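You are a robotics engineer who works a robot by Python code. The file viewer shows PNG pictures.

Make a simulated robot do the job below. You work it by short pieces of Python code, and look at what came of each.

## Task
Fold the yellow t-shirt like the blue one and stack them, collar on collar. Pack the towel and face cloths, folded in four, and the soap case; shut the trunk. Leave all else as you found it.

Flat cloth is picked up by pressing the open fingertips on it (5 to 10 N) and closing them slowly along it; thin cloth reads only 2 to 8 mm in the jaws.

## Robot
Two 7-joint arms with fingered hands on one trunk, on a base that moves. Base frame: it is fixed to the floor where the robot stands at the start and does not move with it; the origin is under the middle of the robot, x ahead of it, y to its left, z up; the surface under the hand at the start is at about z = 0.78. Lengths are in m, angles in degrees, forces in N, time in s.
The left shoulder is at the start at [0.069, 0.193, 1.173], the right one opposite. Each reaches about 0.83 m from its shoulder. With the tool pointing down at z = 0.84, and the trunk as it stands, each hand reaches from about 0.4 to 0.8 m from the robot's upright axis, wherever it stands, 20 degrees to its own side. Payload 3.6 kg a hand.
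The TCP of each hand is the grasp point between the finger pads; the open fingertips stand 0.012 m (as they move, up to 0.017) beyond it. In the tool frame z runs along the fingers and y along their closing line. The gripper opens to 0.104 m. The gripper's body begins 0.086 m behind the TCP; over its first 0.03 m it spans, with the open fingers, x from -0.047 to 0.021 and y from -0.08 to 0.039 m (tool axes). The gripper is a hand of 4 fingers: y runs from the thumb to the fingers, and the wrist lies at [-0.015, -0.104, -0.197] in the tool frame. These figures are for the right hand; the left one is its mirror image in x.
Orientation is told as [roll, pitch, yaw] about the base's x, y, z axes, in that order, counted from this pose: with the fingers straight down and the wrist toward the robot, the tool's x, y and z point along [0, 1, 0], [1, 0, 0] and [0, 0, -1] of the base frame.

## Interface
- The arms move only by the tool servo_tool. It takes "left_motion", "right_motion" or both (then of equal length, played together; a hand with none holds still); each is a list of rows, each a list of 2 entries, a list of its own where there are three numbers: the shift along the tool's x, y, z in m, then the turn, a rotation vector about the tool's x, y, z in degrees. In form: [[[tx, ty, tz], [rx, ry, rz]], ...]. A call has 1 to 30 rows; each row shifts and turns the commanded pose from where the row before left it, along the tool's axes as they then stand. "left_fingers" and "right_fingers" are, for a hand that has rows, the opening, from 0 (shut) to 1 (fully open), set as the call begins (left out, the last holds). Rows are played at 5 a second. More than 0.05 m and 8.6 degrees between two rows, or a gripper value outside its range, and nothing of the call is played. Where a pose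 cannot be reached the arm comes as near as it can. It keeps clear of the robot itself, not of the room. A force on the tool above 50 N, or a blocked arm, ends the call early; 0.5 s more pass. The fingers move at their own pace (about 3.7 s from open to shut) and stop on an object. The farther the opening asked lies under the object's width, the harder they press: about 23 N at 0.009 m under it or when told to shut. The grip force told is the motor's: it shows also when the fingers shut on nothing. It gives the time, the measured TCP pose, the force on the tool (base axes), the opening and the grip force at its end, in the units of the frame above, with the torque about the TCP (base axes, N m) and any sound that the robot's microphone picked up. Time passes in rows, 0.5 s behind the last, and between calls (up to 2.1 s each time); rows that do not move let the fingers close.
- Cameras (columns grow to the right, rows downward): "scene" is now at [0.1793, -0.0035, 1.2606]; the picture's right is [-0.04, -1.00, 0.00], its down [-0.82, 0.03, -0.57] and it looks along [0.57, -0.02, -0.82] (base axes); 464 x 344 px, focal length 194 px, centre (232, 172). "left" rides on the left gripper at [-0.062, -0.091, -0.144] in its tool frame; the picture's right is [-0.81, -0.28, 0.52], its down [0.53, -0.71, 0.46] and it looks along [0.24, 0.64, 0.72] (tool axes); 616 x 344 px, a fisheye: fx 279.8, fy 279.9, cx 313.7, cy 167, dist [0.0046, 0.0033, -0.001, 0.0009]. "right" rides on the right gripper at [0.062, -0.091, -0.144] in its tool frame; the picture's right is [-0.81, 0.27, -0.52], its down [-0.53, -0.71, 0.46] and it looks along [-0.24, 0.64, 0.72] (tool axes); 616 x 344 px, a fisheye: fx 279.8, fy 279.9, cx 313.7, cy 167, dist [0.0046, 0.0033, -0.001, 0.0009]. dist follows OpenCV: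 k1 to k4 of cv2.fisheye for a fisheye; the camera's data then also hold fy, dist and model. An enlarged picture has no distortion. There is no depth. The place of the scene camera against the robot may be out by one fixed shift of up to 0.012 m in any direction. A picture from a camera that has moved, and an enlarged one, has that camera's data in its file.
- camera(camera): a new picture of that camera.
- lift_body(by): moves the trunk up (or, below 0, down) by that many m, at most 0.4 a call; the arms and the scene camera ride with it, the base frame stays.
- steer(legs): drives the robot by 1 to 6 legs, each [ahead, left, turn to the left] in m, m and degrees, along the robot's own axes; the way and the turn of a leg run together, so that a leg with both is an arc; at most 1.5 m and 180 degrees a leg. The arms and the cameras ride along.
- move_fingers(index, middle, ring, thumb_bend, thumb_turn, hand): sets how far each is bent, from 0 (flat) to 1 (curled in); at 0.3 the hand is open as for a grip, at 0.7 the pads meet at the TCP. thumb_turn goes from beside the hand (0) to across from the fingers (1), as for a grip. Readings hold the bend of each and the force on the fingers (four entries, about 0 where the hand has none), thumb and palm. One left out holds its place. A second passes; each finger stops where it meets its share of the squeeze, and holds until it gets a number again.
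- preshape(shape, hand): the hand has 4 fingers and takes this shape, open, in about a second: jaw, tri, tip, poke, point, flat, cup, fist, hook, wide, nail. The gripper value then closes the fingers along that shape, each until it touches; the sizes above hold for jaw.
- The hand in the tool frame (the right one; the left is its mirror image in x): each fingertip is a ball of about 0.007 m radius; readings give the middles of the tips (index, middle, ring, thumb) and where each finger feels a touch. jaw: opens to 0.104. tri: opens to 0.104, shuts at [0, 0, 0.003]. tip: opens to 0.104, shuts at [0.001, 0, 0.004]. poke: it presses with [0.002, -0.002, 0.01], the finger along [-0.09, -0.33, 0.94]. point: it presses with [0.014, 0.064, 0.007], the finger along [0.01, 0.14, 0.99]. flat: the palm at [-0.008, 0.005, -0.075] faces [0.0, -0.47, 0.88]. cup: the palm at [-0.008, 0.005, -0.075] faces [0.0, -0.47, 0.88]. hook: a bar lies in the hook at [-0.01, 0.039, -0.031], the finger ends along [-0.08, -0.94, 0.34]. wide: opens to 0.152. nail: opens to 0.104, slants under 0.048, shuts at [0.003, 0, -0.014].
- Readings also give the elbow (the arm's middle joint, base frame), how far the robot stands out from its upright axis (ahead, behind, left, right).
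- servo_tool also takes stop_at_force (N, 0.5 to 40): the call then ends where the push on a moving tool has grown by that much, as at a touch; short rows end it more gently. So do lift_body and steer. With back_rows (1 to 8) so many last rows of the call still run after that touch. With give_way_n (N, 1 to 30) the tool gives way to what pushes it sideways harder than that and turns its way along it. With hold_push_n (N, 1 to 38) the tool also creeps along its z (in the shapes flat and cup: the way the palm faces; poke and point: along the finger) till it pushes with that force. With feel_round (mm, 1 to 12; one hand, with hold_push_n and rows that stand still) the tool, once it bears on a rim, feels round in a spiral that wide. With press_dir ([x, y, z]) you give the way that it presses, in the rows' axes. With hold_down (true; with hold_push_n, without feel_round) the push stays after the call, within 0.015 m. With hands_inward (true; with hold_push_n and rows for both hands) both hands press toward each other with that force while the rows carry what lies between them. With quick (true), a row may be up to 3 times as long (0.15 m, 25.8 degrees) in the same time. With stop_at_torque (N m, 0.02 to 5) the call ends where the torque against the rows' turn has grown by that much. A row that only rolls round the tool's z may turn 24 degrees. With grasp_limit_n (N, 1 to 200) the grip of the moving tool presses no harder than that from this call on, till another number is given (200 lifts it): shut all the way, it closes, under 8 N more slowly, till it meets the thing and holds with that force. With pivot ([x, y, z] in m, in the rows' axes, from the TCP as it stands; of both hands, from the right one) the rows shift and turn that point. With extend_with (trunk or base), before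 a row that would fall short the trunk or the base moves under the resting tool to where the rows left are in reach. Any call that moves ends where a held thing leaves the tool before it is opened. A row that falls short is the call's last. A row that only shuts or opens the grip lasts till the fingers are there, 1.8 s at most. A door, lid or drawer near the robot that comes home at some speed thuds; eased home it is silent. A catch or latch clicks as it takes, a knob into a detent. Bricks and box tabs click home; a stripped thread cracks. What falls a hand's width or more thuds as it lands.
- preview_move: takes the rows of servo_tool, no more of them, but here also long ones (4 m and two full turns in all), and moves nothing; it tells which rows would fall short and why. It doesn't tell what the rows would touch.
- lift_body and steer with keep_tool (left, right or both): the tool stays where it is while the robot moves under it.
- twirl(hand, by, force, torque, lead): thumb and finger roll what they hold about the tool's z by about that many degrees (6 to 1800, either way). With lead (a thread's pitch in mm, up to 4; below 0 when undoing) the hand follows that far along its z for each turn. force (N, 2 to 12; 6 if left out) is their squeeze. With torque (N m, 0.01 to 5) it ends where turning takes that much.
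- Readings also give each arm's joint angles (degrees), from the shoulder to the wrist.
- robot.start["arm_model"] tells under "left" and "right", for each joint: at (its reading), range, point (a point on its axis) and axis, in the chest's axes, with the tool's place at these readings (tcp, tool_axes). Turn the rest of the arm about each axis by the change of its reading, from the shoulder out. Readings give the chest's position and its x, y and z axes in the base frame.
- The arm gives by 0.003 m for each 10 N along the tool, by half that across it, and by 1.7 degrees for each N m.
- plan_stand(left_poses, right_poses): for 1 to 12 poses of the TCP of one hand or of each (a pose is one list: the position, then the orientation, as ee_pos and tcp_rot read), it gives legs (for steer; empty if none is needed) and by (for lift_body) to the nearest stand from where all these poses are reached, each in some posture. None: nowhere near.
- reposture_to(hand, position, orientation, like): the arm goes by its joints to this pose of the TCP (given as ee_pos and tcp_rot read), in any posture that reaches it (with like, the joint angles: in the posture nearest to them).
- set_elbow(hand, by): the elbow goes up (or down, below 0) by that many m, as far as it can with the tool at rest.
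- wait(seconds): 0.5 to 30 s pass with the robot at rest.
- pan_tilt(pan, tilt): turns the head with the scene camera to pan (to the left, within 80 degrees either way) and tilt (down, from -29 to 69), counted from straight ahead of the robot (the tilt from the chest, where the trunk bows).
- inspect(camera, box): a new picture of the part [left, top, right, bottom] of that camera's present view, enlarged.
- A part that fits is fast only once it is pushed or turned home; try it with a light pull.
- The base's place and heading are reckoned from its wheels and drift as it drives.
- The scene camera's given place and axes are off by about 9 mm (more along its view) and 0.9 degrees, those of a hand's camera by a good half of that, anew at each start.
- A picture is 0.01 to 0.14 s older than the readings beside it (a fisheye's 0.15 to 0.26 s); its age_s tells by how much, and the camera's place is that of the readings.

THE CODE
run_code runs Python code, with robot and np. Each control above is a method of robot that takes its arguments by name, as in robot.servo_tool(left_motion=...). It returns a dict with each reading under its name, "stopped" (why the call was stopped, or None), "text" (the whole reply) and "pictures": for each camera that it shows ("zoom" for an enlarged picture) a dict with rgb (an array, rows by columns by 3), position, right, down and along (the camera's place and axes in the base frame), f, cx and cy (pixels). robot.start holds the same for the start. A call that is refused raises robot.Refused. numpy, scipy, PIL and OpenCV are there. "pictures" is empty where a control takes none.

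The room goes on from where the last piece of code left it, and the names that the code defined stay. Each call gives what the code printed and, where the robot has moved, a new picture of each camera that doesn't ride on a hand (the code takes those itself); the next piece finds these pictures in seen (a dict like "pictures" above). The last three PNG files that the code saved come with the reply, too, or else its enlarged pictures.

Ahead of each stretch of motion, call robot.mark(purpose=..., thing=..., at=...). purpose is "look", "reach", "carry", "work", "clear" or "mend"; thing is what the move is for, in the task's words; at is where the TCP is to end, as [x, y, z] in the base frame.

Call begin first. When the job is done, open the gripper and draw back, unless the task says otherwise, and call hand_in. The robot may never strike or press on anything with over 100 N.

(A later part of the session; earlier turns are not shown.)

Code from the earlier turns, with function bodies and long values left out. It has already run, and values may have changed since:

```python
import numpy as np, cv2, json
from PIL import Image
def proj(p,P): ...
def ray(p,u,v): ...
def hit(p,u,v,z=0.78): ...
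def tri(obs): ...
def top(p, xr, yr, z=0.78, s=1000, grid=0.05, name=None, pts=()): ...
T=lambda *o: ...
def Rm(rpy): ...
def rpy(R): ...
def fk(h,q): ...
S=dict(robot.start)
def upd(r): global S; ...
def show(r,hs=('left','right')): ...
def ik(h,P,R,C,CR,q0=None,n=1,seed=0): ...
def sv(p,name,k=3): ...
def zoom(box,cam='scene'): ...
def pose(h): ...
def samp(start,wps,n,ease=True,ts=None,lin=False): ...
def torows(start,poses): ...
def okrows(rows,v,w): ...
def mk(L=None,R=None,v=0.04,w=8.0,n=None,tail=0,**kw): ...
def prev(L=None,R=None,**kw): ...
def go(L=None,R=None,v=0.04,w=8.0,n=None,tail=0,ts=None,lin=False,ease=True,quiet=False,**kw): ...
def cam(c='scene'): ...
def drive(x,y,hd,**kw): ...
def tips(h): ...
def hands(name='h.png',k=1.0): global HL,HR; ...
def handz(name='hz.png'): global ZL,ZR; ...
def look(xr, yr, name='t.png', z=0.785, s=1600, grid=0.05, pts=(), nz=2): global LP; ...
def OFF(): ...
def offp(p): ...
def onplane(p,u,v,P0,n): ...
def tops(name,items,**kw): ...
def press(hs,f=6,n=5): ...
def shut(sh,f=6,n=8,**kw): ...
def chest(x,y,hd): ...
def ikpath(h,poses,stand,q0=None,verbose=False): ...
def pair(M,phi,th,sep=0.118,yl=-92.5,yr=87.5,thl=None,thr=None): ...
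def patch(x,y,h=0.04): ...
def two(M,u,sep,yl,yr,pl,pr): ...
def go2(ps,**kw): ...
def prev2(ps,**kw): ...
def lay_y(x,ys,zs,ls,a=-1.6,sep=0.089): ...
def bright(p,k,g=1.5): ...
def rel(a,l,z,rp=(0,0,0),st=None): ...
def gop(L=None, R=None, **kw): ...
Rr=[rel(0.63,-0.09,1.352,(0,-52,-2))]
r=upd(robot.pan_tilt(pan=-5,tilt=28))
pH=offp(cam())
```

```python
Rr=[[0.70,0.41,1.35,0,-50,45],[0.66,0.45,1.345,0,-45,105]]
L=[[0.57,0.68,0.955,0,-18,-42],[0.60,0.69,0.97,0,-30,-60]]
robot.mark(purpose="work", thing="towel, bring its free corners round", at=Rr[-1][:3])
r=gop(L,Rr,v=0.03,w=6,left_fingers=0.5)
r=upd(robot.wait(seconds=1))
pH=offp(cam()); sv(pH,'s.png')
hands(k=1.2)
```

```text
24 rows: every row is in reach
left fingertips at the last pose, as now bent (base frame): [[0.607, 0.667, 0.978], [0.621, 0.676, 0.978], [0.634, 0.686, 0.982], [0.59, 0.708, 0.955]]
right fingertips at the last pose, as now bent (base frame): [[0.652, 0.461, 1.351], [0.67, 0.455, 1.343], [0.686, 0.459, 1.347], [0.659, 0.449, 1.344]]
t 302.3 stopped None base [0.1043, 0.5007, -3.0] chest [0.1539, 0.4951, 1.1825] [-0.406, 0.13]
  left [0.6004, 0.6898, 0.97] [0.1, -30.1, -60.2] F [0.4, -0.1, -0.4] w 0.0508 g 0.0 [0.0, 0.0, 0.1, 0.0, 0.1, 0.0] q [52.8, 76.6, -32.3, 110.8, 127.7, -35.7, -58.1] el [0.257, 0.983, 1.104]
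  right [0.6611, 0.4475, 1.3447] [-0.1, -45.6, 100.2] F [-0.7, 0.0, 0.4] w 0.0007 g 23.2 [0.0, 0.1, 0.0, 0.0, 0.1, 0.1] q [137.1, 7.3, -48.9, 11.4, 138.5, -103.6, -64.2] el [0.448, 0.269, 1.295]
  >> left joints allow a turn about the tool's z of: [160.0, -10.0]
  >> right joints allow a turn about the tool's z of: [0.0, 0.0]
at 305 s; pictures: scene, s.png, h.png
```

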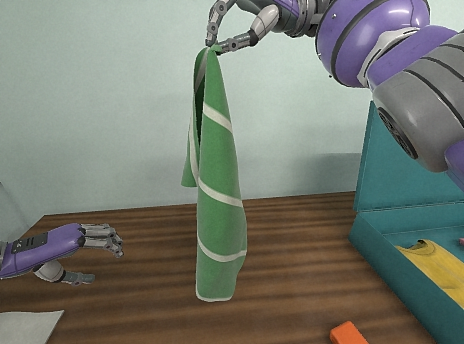

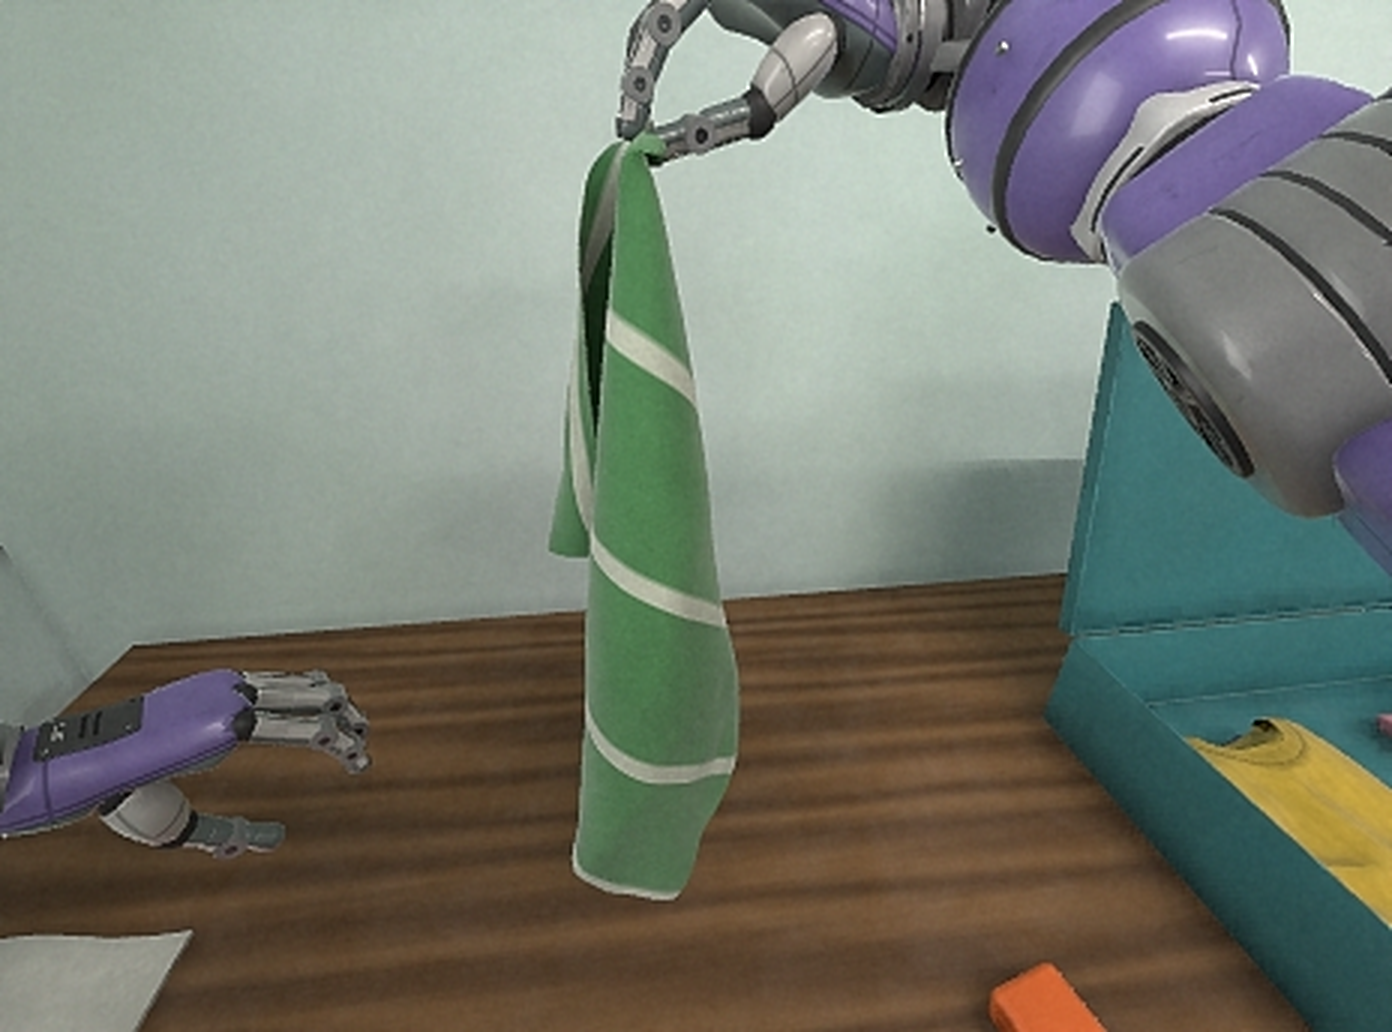

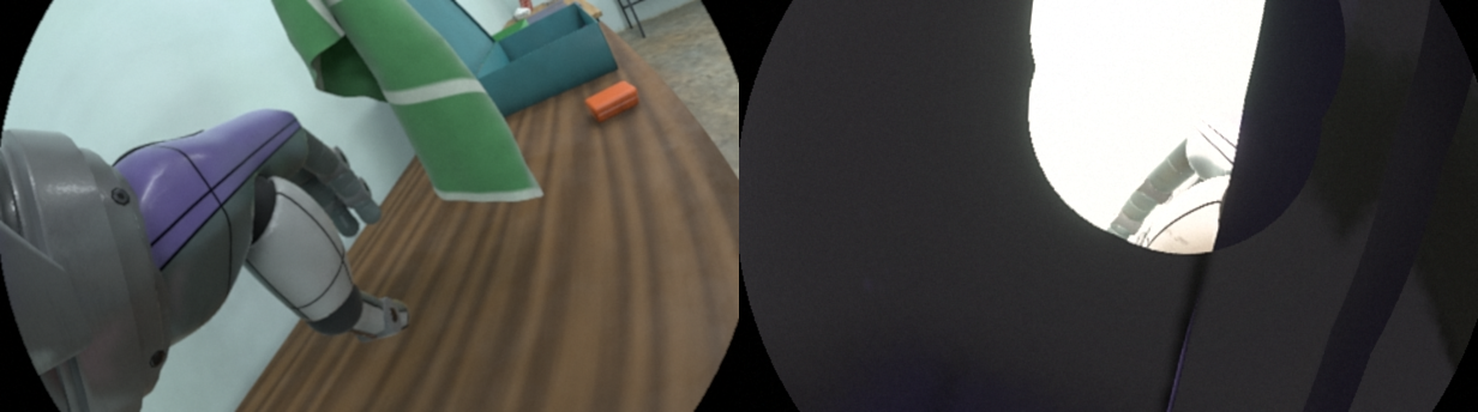

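```python
ZL=zoom([215,0,475,200],'left'); ZS=offp(zoom([165,190,275,310]))
bright(ZL,1.7,1.15).save('z.png'); bright(ZS,2.4,1.2).save('z2.png')
print(ZL['rgb'].shape,ZS['rgb'].shape)
```

```text
(616, 616, 3) (344, 464, 3)
at 307 s; pictures: z.png, z2.png
```

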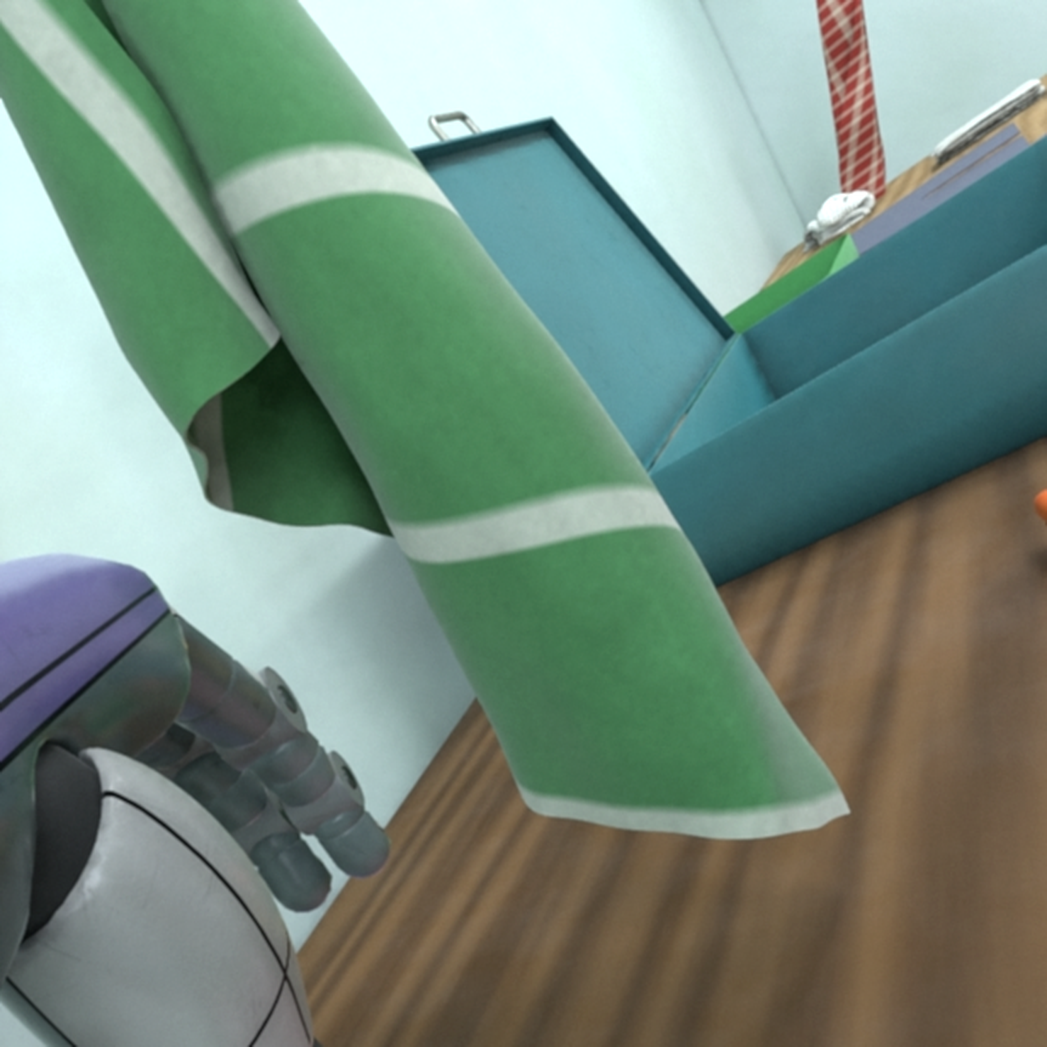

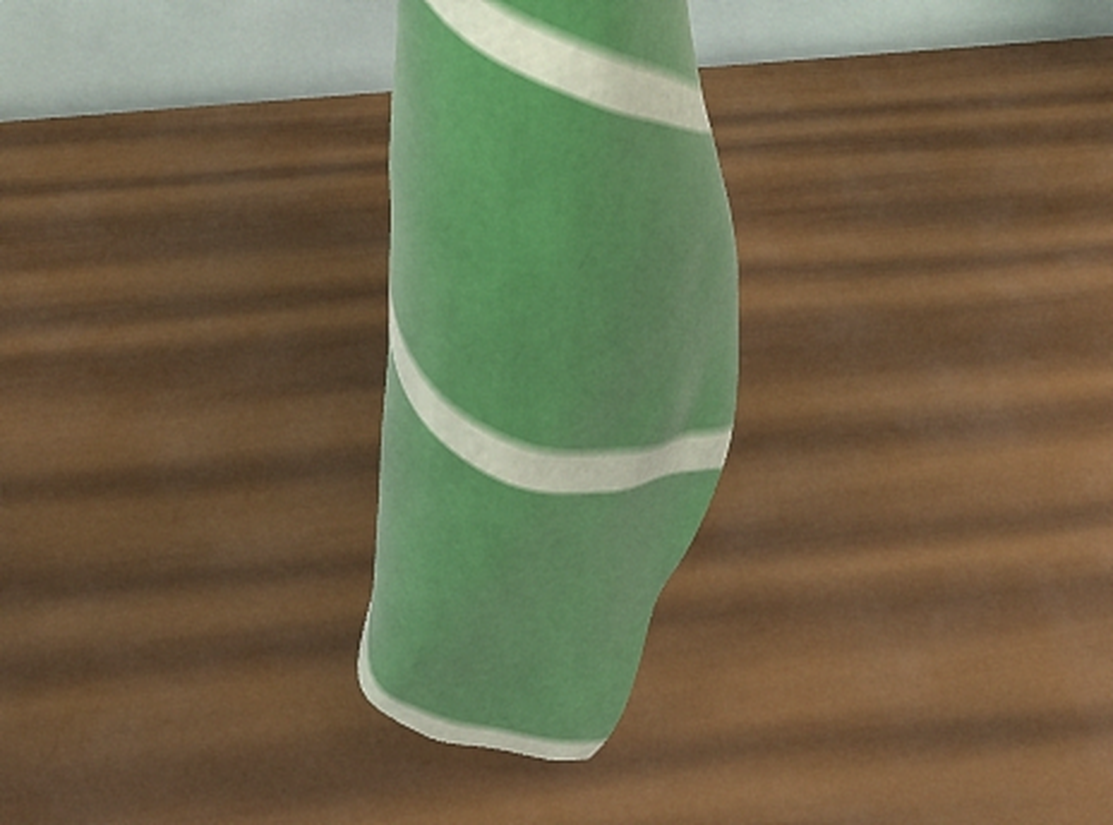

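```python
print('tip',tri([(ZL,849/1.7,812/1.7),(ZS,592/2.4,757/2.4)]))
Rr=[[0.67,0.46,1.345,0,-46,55],[0.68,0.455,1.335,0,-48,12],[0.675,0.39,1.28,0,-46,5],[0.67,0.30,1.215,0,-42,5]]
L=[[0.61,0.69,0.96,0,-24,-65],[0.62,0.68,0.945,0,-18,-72],[0.635,0.66,0.925,0,-10,-80],[0.64,0.63,0.90,0,-4,-88]]
robot.mark(purpose="work", thing="towel, lay its lowest corner flat", at=Rr[-1][:3])
r=gop(L,Rr,v=0.025,w=7,ts=[1.4,2.8,3.8,5],left_fingers=0.34)
r=upd(robot.pan_tilt(pan=-3,tilt=50)); print(r['head pan, tilt'])
pH=offp(cam()); sv(pH,'s.png')
hands()
tops('t2.png',[(pH,(0.5,0.85),(0.25,0.65)),(HL,(0.5,0.85),(0.25,0.65))],s=1700,grid=0.02,z=0.782)
```

```text
tip (array([0.5843, 0.4518, 0.8167]), [np.float64(0.0009444247531552461), np.float64(0.000944424753155411)])
34 rows: every row is in reach
left fingertips at the last pose, as now bent (base frame): [[0.635, 0.597, 0.898], [0.652, 0.597, 0.898], [0.668, 0.597, 0.902], [0.639, 0.664, 0.894]]
right fingertips at the last pose, as now bent (base frame): [[0.682, 0.306, 1.221], [0.673, 0.289, 1.213], [0.673, 0.273, 1.216], [0.669, 0.303, 1.214]]
t 315.2 stopped None base [0.1043, 0.5007, -3.0] chest [0.1541, 0.495, 1.1817] [-0.406, 0.13]
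  left [0.6399, 0.6297, 0.9] [0.1, -4.3, -87.8] F [0.5, 0.1, -0.2] w 0.036 g 0.0 [0.1, 0.1, 0.0, 0.1, 0.0, 0.0] q [84.2, 46.3, -53.3, 85.8, 100.3, -74.3, -56.7] el [0.396, 0.885, 1.058]
  right [0.6697, 0.2994, 1.2152] [0.1, -42.2, 5.0] F [-0.6, 0.0, -0.1] w 0.0007 g 23.6 [0.0, 0.1, 0.1, 0.0, 0.0, 0.0] q [132.4, 62.5, -82.0, 126.0, 37.8, -62.1, 69.3] el [0.31, 0.0301, 1.219]
  >> left joints allow a turn about the tool's z of: [120.0, -200.0]
  >> right joints allow a turn about the tool's z of: [110.0, -220.0]
[-3.0, 50.0]
at 317 s; pictures: scene, s.png, h.png, t2.png
```

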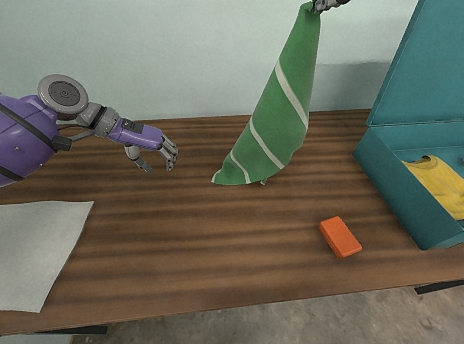

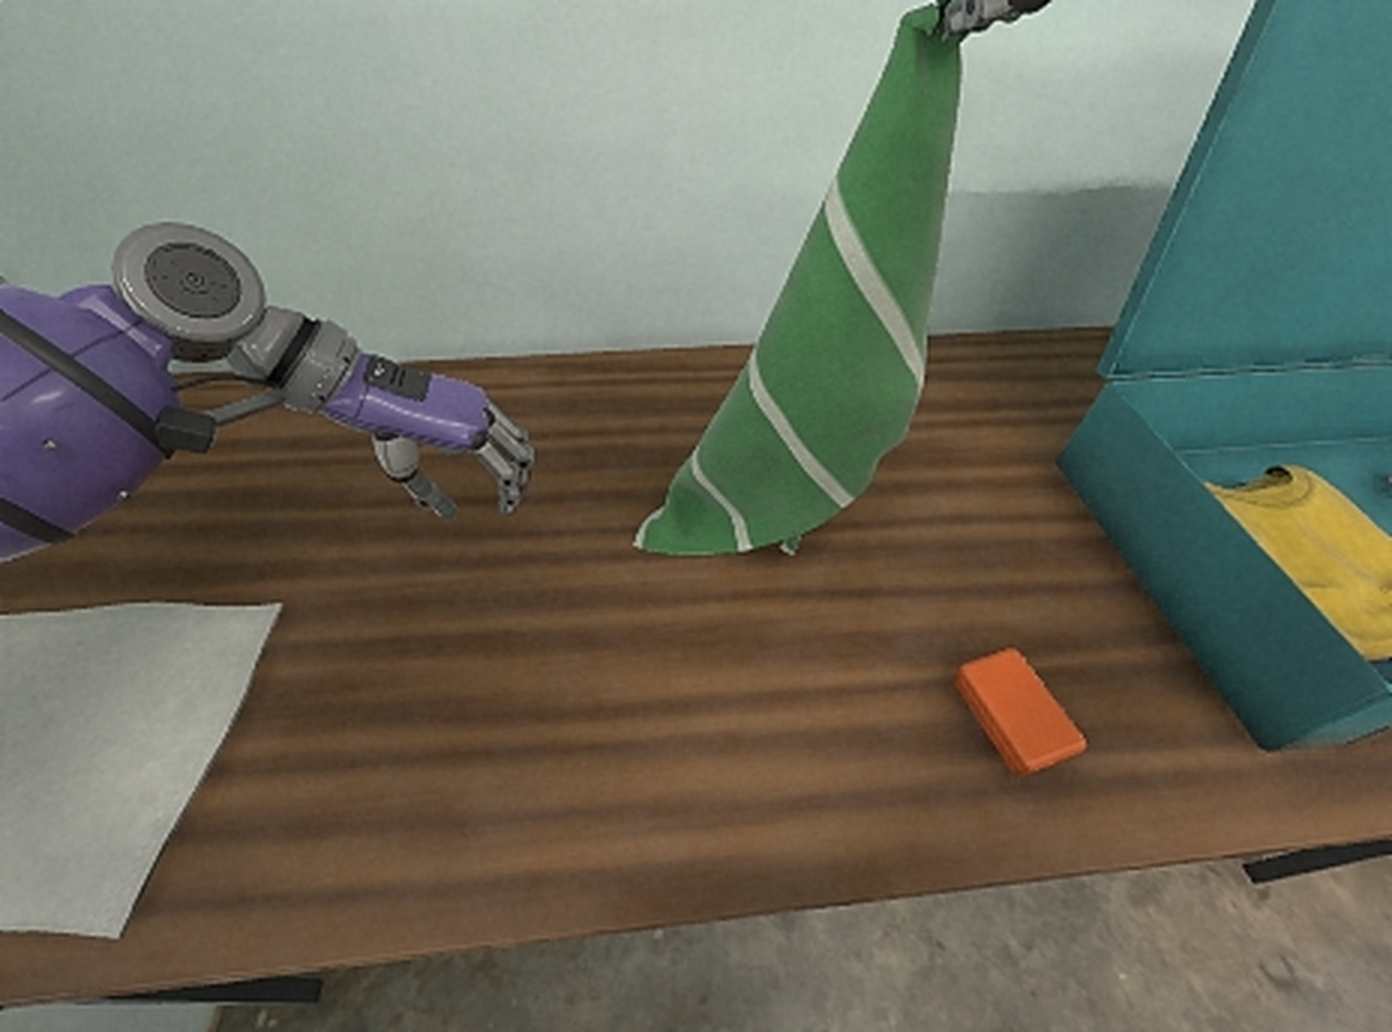

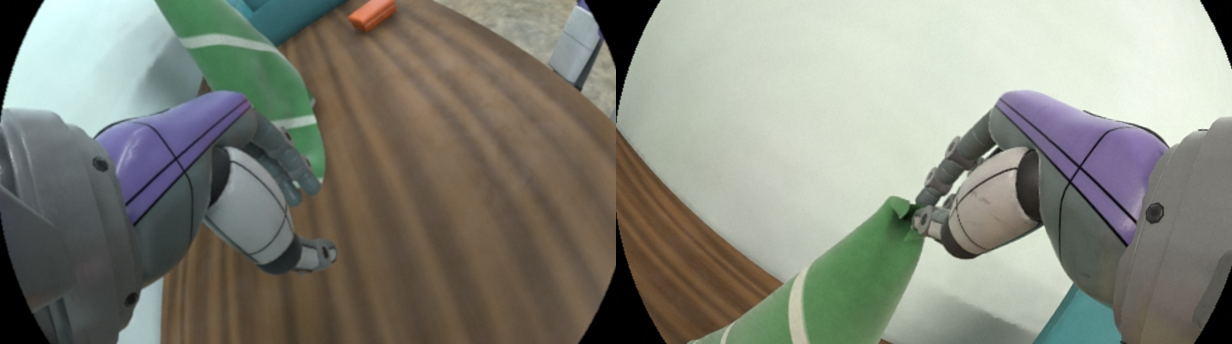

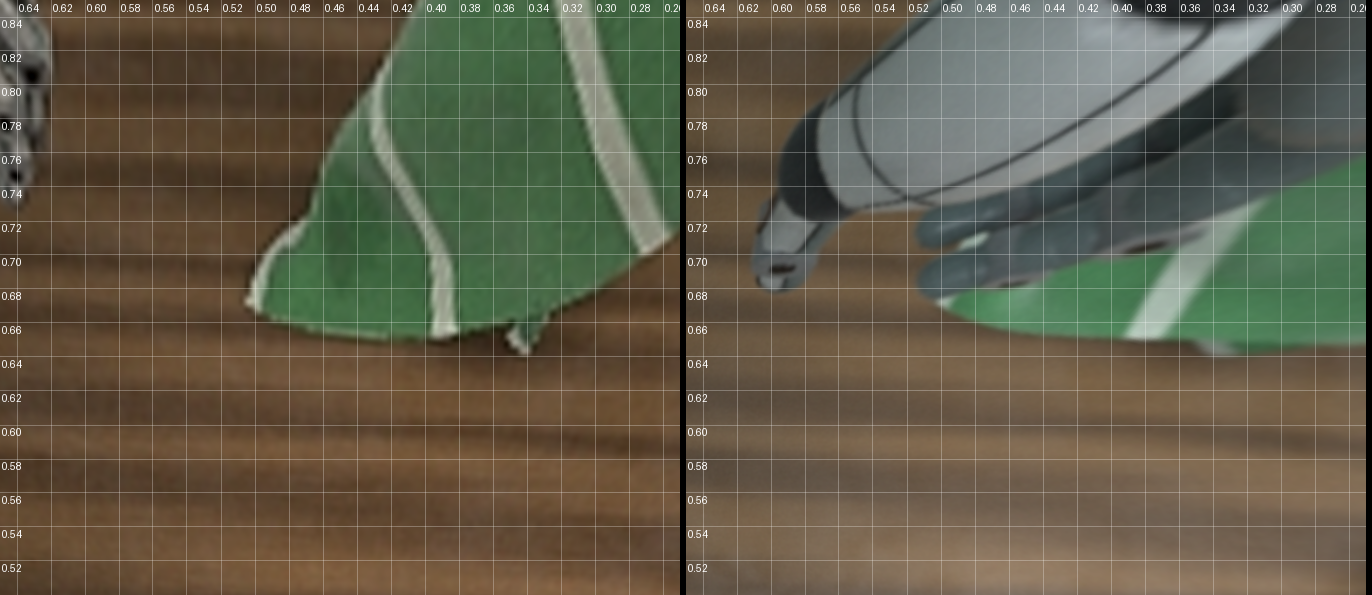

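```python
robot.mark(purpose="reach", thing="towel, second corner", at=[0.673,0.47,0.835])
r=gop([[0.66,0.54,0.875,0,-2,-90],[0.668,0.485,0.838,0,0,-90]],None,v=0.03)
ZL=zoom([200,110,460,330],'left'); ZS=offp(zoom([195,130,295,204]))
Image.fromarray(np.hstack([np.array(bright(ZL,1.1,1.15)),np.pad(np.array(bright(ZS,1.5,1.2)),((0,677-516),(0,0),(0,0)))])).save('hz.png')
tops('t2.png',[(ZS,(0.62,0.76),(0.32,0.54),dict(pts=tips('left'))),(ZL,(0.62,0.76),(0.32,0.54),dict(pts=tips('left')))],s=3000,grid=0.02,z=0.782)
```

```text
7 rows: every row is in reach
left fingertips at the last pose, as now bent (base frame): [[0.662, 0.46, 0.833], [0.679, 0.46, 0.833], [0.695, 0.459, 0.837], [0.668, 0.511, 0.835]]
t 318.4 stopped None base [0.1043, 0.5007, -3.0] chest [0.1539, 0.4948, 1.183] [-0.406, 0.13]
  left [0.667, 0.485, 0.8369] [-0.5, 0.2, -90.1] F [0.3, 0.0, 0.2] w 0.036 g 0.1 [0.0, 0.0, 0.1, 0.1, 0.1, 0.1] q [88.0, 21.7, -63.0, 68.0, 88.0, -68.8, -52.8] el [0.453, 0.763, 1.037]
  >> left joints allow a turn about the tool's z of: [40.0, -190.0]
at 318 s; pictures: scene, hz.png, t2.png
```

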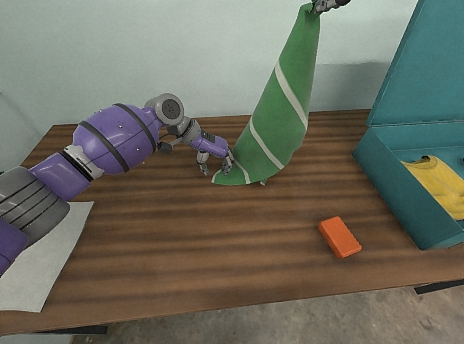

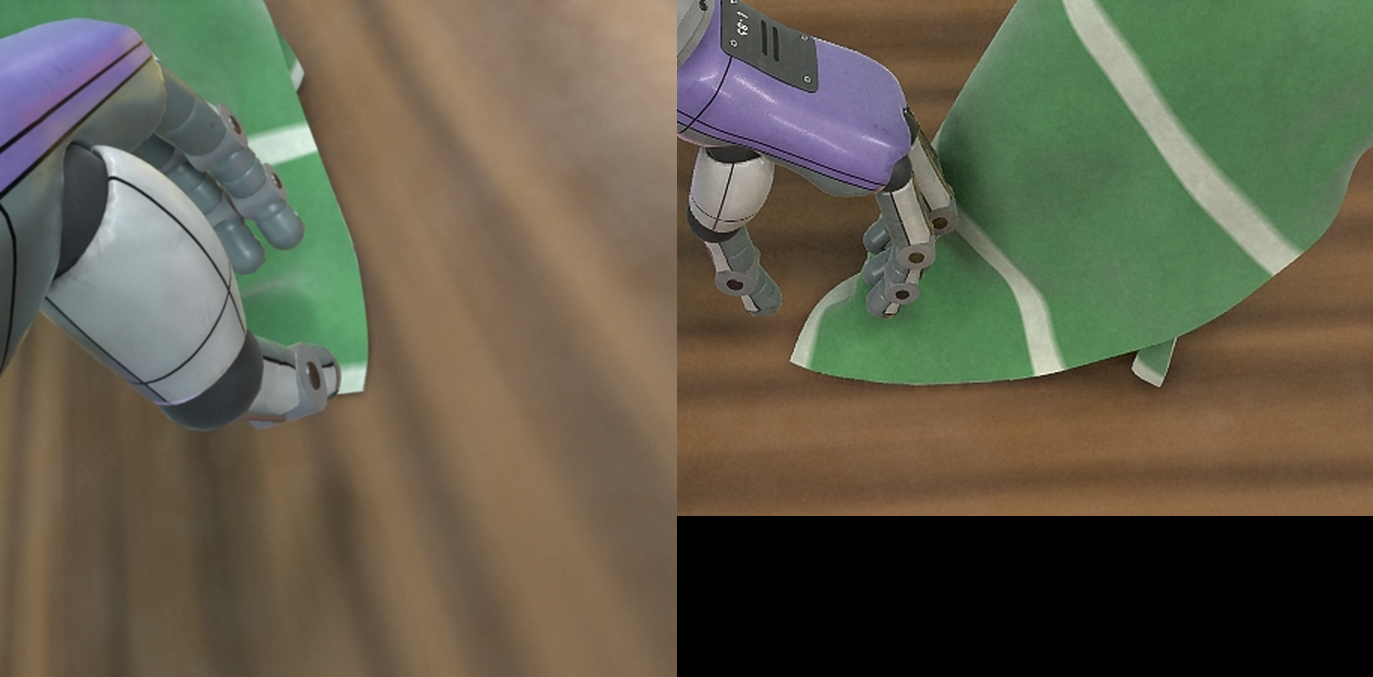

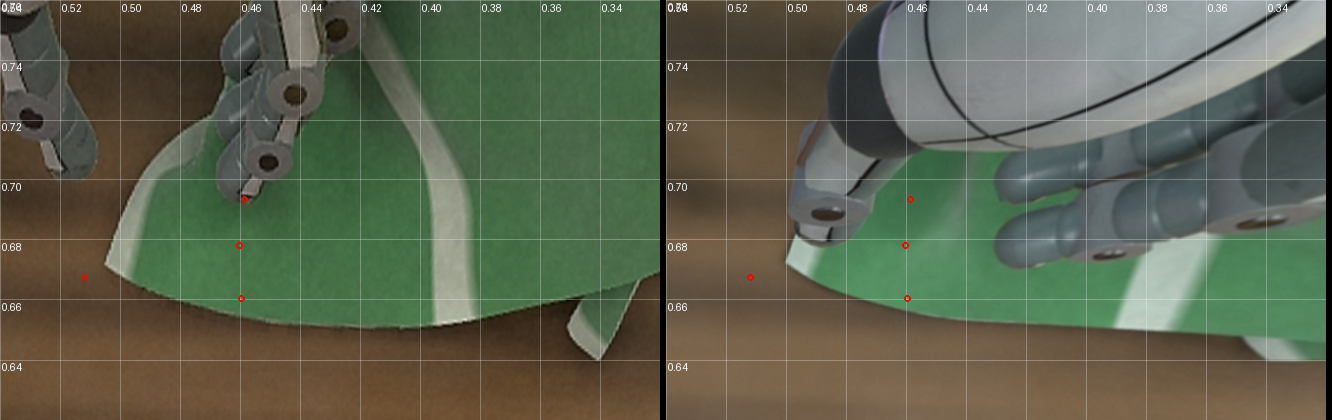

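```python
r=go([[0.675,0.468,0.82,0,0,-94],[0.676,0.464,0.799,0,0,-95]],None,n=5,quiet=True)
r=press(['left'],f=6,n=4)
r=shut(dict(left=0.0),f=6,n=8)
robot.mark(purpose="work", thing="towel, pull the diagonal taut", at=[0.67,0.50,0.87])
r=go([[0.672,0.485,0.85,0,0,-95]],None,v=0.015)
print(r['left_fingertips'])
ZL=zoom([200,110,460,330],'left'); ZS=offp(zoom([185,110,305,199]))
Image.fromarray(np.hstack([np.array(bright(ZL,1.1,1.15)),np.pad(np.array(bright(ZS,1.5,1.2)),((0,677-516),(0,0),(0,0)))])).save('hz.png')
```

```text
t 321.2 stopped None base [0.1043, 0.5007, -3.0] chest [0.1534, 0.495, 1.1831] [-0.406, 0.13]
  left [0.6772, 0.4633, 0.7925] [0.6, -0.4, -95.0] F [0.6, 0.0, 6.4] w 0.0371 g 0.1 [0.0, 0.0, 0.1, 0.1, 0.0, 0.0] q [86.8, 13.5, -62.8, 53.2, 88.8, -67.6, -66.6] el [0.456, 0.719, 1.026]
  >> left joints allow a turn about the tool's z of: [20.0, -180.0]
t 324.9 stopped None base [0.1043, 0.5007, -3.0] chest [0.1532, 0.495, 1.1831] [-0.406, 0.13]
  left [0.6767, 0.4633, 0.7933] [0.5, -0.3, -95.1] F [-1.2, 0.1, 7.3] w 0.0 g 22.9 [0.0, 0.0, 0.0, 0.1, 0.1, 0.0] q [86.8, 13.5, -62.9, 53.4, 88.6, -67.7, -66.3] el [0.456, 0.719, 1.026]
  >> left joints allow a turn about the tool's z of: [20.0, -180.0]
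[[[-0.0056, 0.0054, 0.0046], [0.0137, 0.0032, 0.0038], [0.027, -0.0004, -0.0006], [0.001, -0.0071, 0.0047]]]
t 326.6 stopped None base [0.1043, 0.5007, -3.0] chest [0.1538, 0.495, 1.183] [-0.407, 0.129]
  left [0.6721, 0.4858, 0.847] [-0.4, 0.5, -95.0] F [0.2, 0.3, -0.2] w 0.0 g 23.2 [0.1, 0.0, 0.0, 0.0, 0.0, 0.0] q [89.5, 19.3, -61.1, 63.7, 89.0, -73.5, -59.0] el [0.459, 0.751, 1.043]
  >> left joints allow a turn about the tool's z of: [30.0, -190.0]
[[-0.0059, 0.0063, 0.0052], [0.0137, 0.0032, 0.0038], [0.027, -0.0004, -0.0006], [0.0008, -0.0061, 0.0031]]
at 327 s; pictures: scene, hz.png
```

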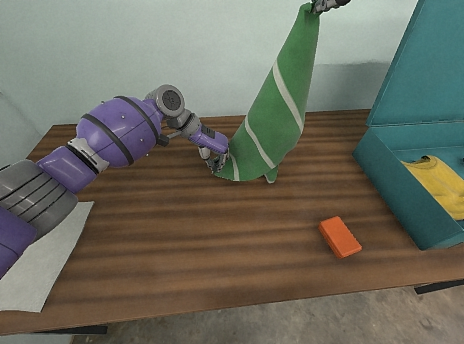

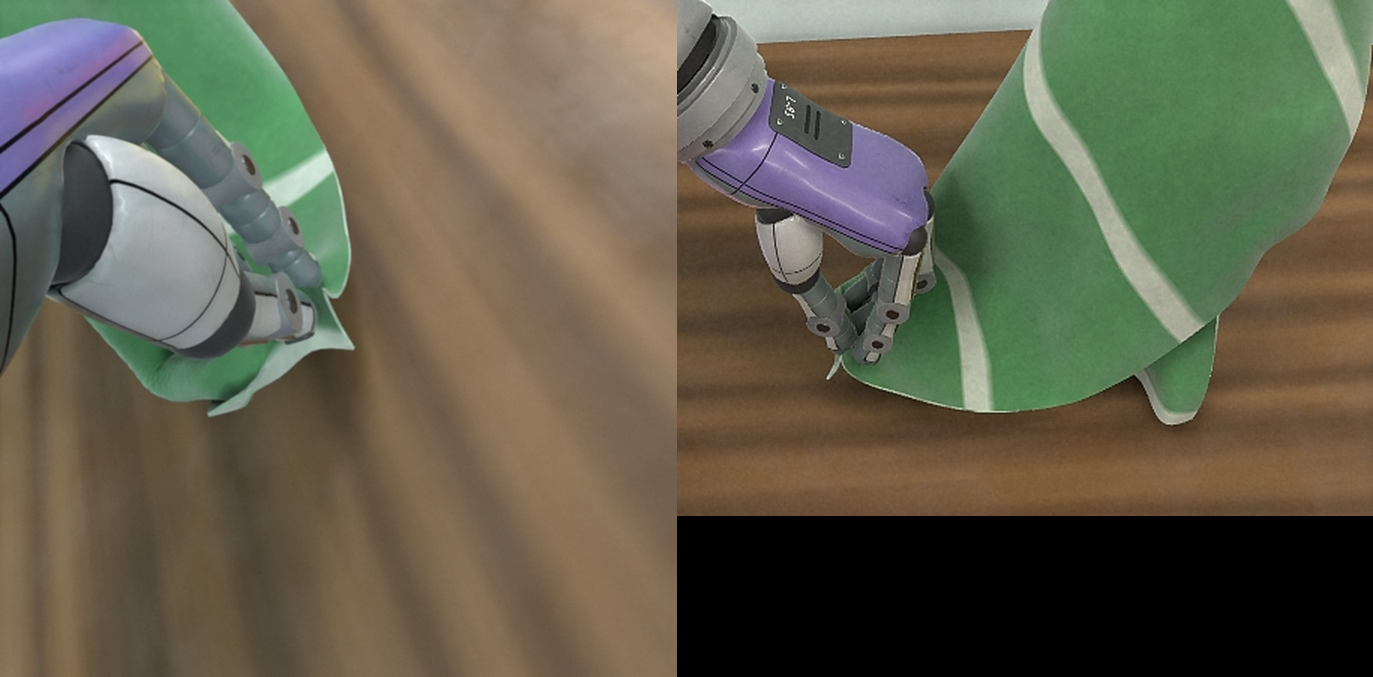

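```python
L=[[0.67,0.60,0.96,0,-5,-92],[0.67,0.73,1.085,0,-12,-85]]
Rr=[[0.668,0.285,1.17,0,-32,18],[0.655,0.275,1.085,0,-18,32]]
robot.mark(purpose="work", thing="towel, pull the diagonal taut", at=L[-1][:3])
r=gop(L,Rr,v=0.03,ts=[1,2])
pH=offp(cam()); sv(pH,'s.png')
hands()
```

```text
15 rows: every row is in reach
left fingertips at the last pose, as now bent (base frame): [[0.664, 0.723, 1.08], [0.684, 0.728, 1.081], [0.696, 0.733, 1.084], [0.67, 0.736, 1.08]]
right fingertips at the last pose, as now bent (base frame): [[0.664, 0.286, 1.085], [0.66, 0.265, 1.083], [0.67, 0.252, 1.085], [0.652, 0.277, 1.085]]
t 330.3 stopped None base [0.1043, 0.5007, -3.0] chest [0.1538, 0.495, 1.1831] [-0.407, 0.129]
  left [0.6689, 0.7308, 1.0841] [0.0, -12.1, -84.8] F [0.5, -0.2, -0.5] w 0.0 g 23.0 [0.0, 0.1, 0.0, 0.0, 0.0, 0.0] q [101.8, 49.5, -42.9, 67.8, 111.9, -96.4, -59.3] el [0.409, 0.899, 1.135]
  right [0.6549, 0.2747, 1.0848] [0.0, -17.9, 31.6] F [-0.3, 0.6, 0.2] w 0.0007 g 23.1 [0.0, 0.0, 0.0, 0.1, 0.0, 0.0] q [127.6, 67.7, -89.8, 110.3, 86.8, -43.4, 12.3] el [0.29, 0.017, 1.199]
  >> left joints allow a turn about the tool's z of: [30.0, -230.0]
  >> right joints allow a turn about the tool's z of: [160.0, -170.0]
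at 331 s; pictures: scene, s.png, h.png
```

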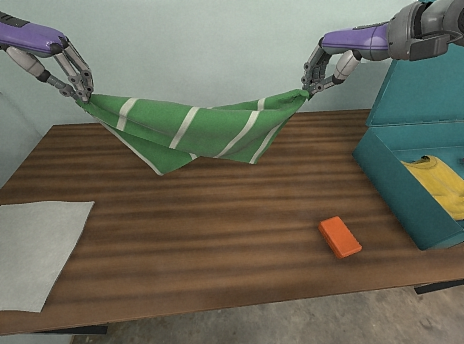

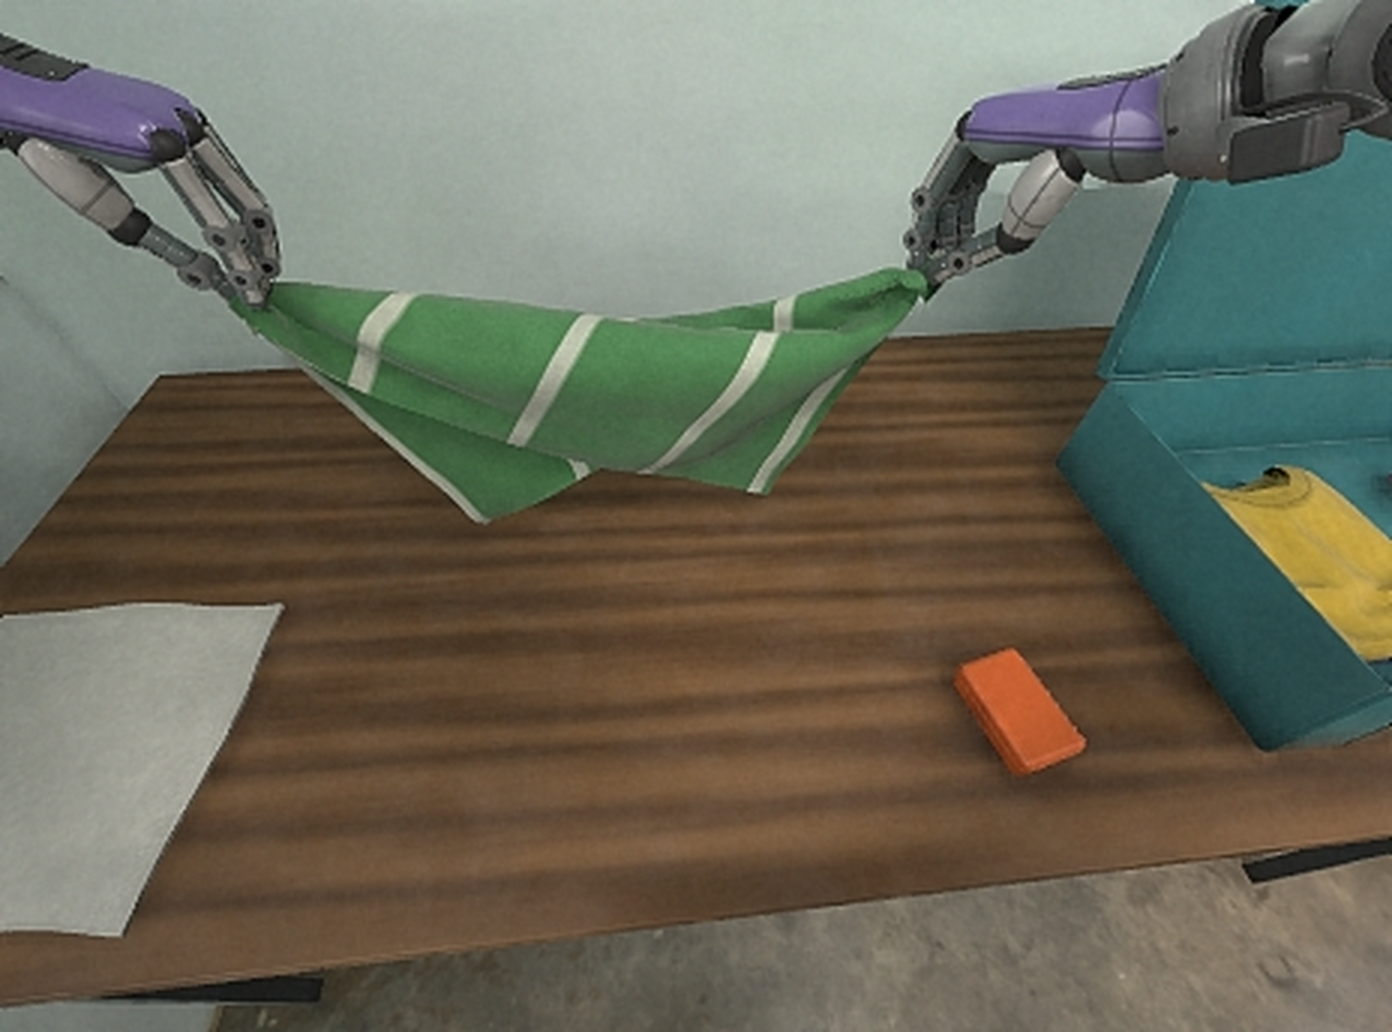

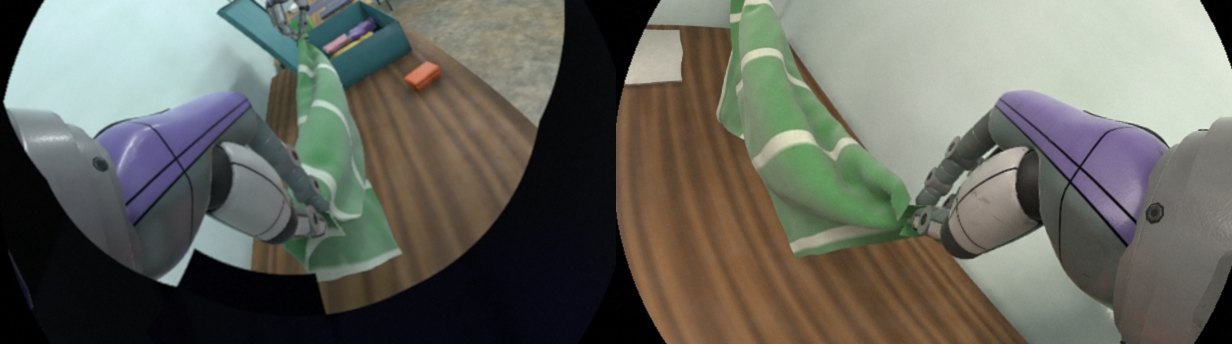

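```python
L=[[0.56,0.745,1.06,0,-8,-82],[0.52,0.748,1.01,0,-5,-80],[0.575,0.748,0.925,0,-3,-78],[0.67,0.748,0.815,0,0,-76]]
Rr=[[0.60,0.282,1.06,0,-16,36],[0.595,0.286,1.01,0,-12,40],[0.665,0.288,0.925,0,-6,42],[0.76,0.288,0.815,0,0,44]]
robot.mark(purpose="work", thing="towel, spread it", at=L[-1][:3])
r=gop(L,Rr,v=0.028)
robot.mark(purpose="look", thing="towel", at=L[-1][:3])
r=upd(robot.pan_tilt(pan=0,tilt=62)); print(r['head pan, tilt'])
_=look((0.38,0.9),(0.15,0.9),z=0.782,s=1600,grid=0.05)
hands()
```

```text
22 rows: every row is in reach
left fingertips at the last pose, as now bent (base frame): [[0.667, 0.741, 0.809], [0.686, 0.748, 0.811], [0.698, 0.754, 0.815], [0.671, 0.753, 0.811]]
right fingertips at the last pose, as now bent (base frame): [[0.765, 0.301, 0.811], [0.766, 0.28, 0.813], [0.779, 0.27, 0.815], [0.757, 0.29, 0.815]]
t 336.0 stopped None base [0.1043, 0.5007, -3.0] chest [0.154, 0.4949, 1.1829] [-0.407, 0.129]
  left [0.6718, 0.748, 0.8144] [0.3, -0.1, -76.0] F [0.3, -0.3, -0.1] w 0.0 g 23.4 [0.0, 0.0, 0.0, 0.0, 0.1, 0.1] q [77.5, 48.6, -50.9, 67.4, 98.5, -70.3, -69.6] el [0.375, 0.896, 1.043]
  right [0.7595, 0.2882, 0.815] [0.0, 0.0, 44.1] F [-0.1, 0.6, -0.1] w 0.0007 g 23.0 [0.0, 0.0, 0.1, 0.0, 0.0, 0.0] q [101.5, 31.7, -91.3, 51.7, 108.5, -42.2, -39.3] el [0.423, 0.148, 1.095]
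  >> left joints allow a turn about the tool's z of: [50.0, -230.0]
  >> right joints allow a turn about the tool's z of: [10.0, -20.0]
[0.0, 61.9]
at 337 s; pictures: scene, t.png, h.png
```

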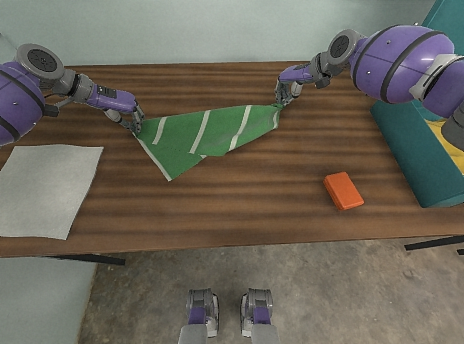

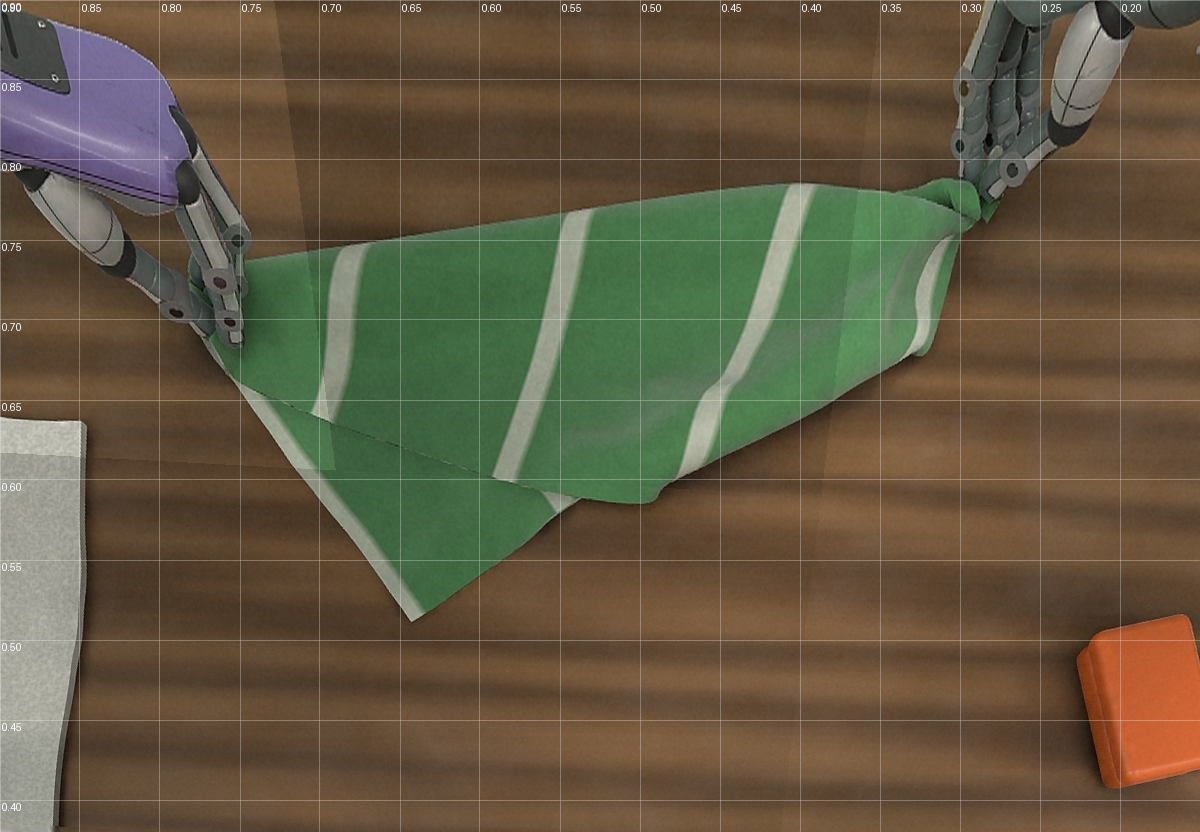

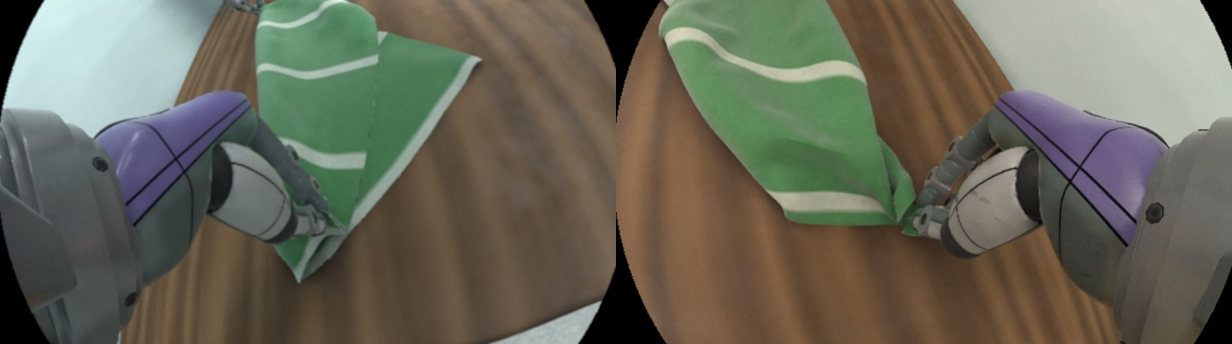

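```python
print(pose('left'), pose('right'))
look((0.33,1.03),(0.0,1.0))
hands()
```

```text
[  0.6714   0.7481   0.8145   0.4      0.     -75.9   ] [ 0.7596  0.2881  0.8148 -0.1     0.     44.1   ]
at 337 s; pictures: t.png, h.png
```

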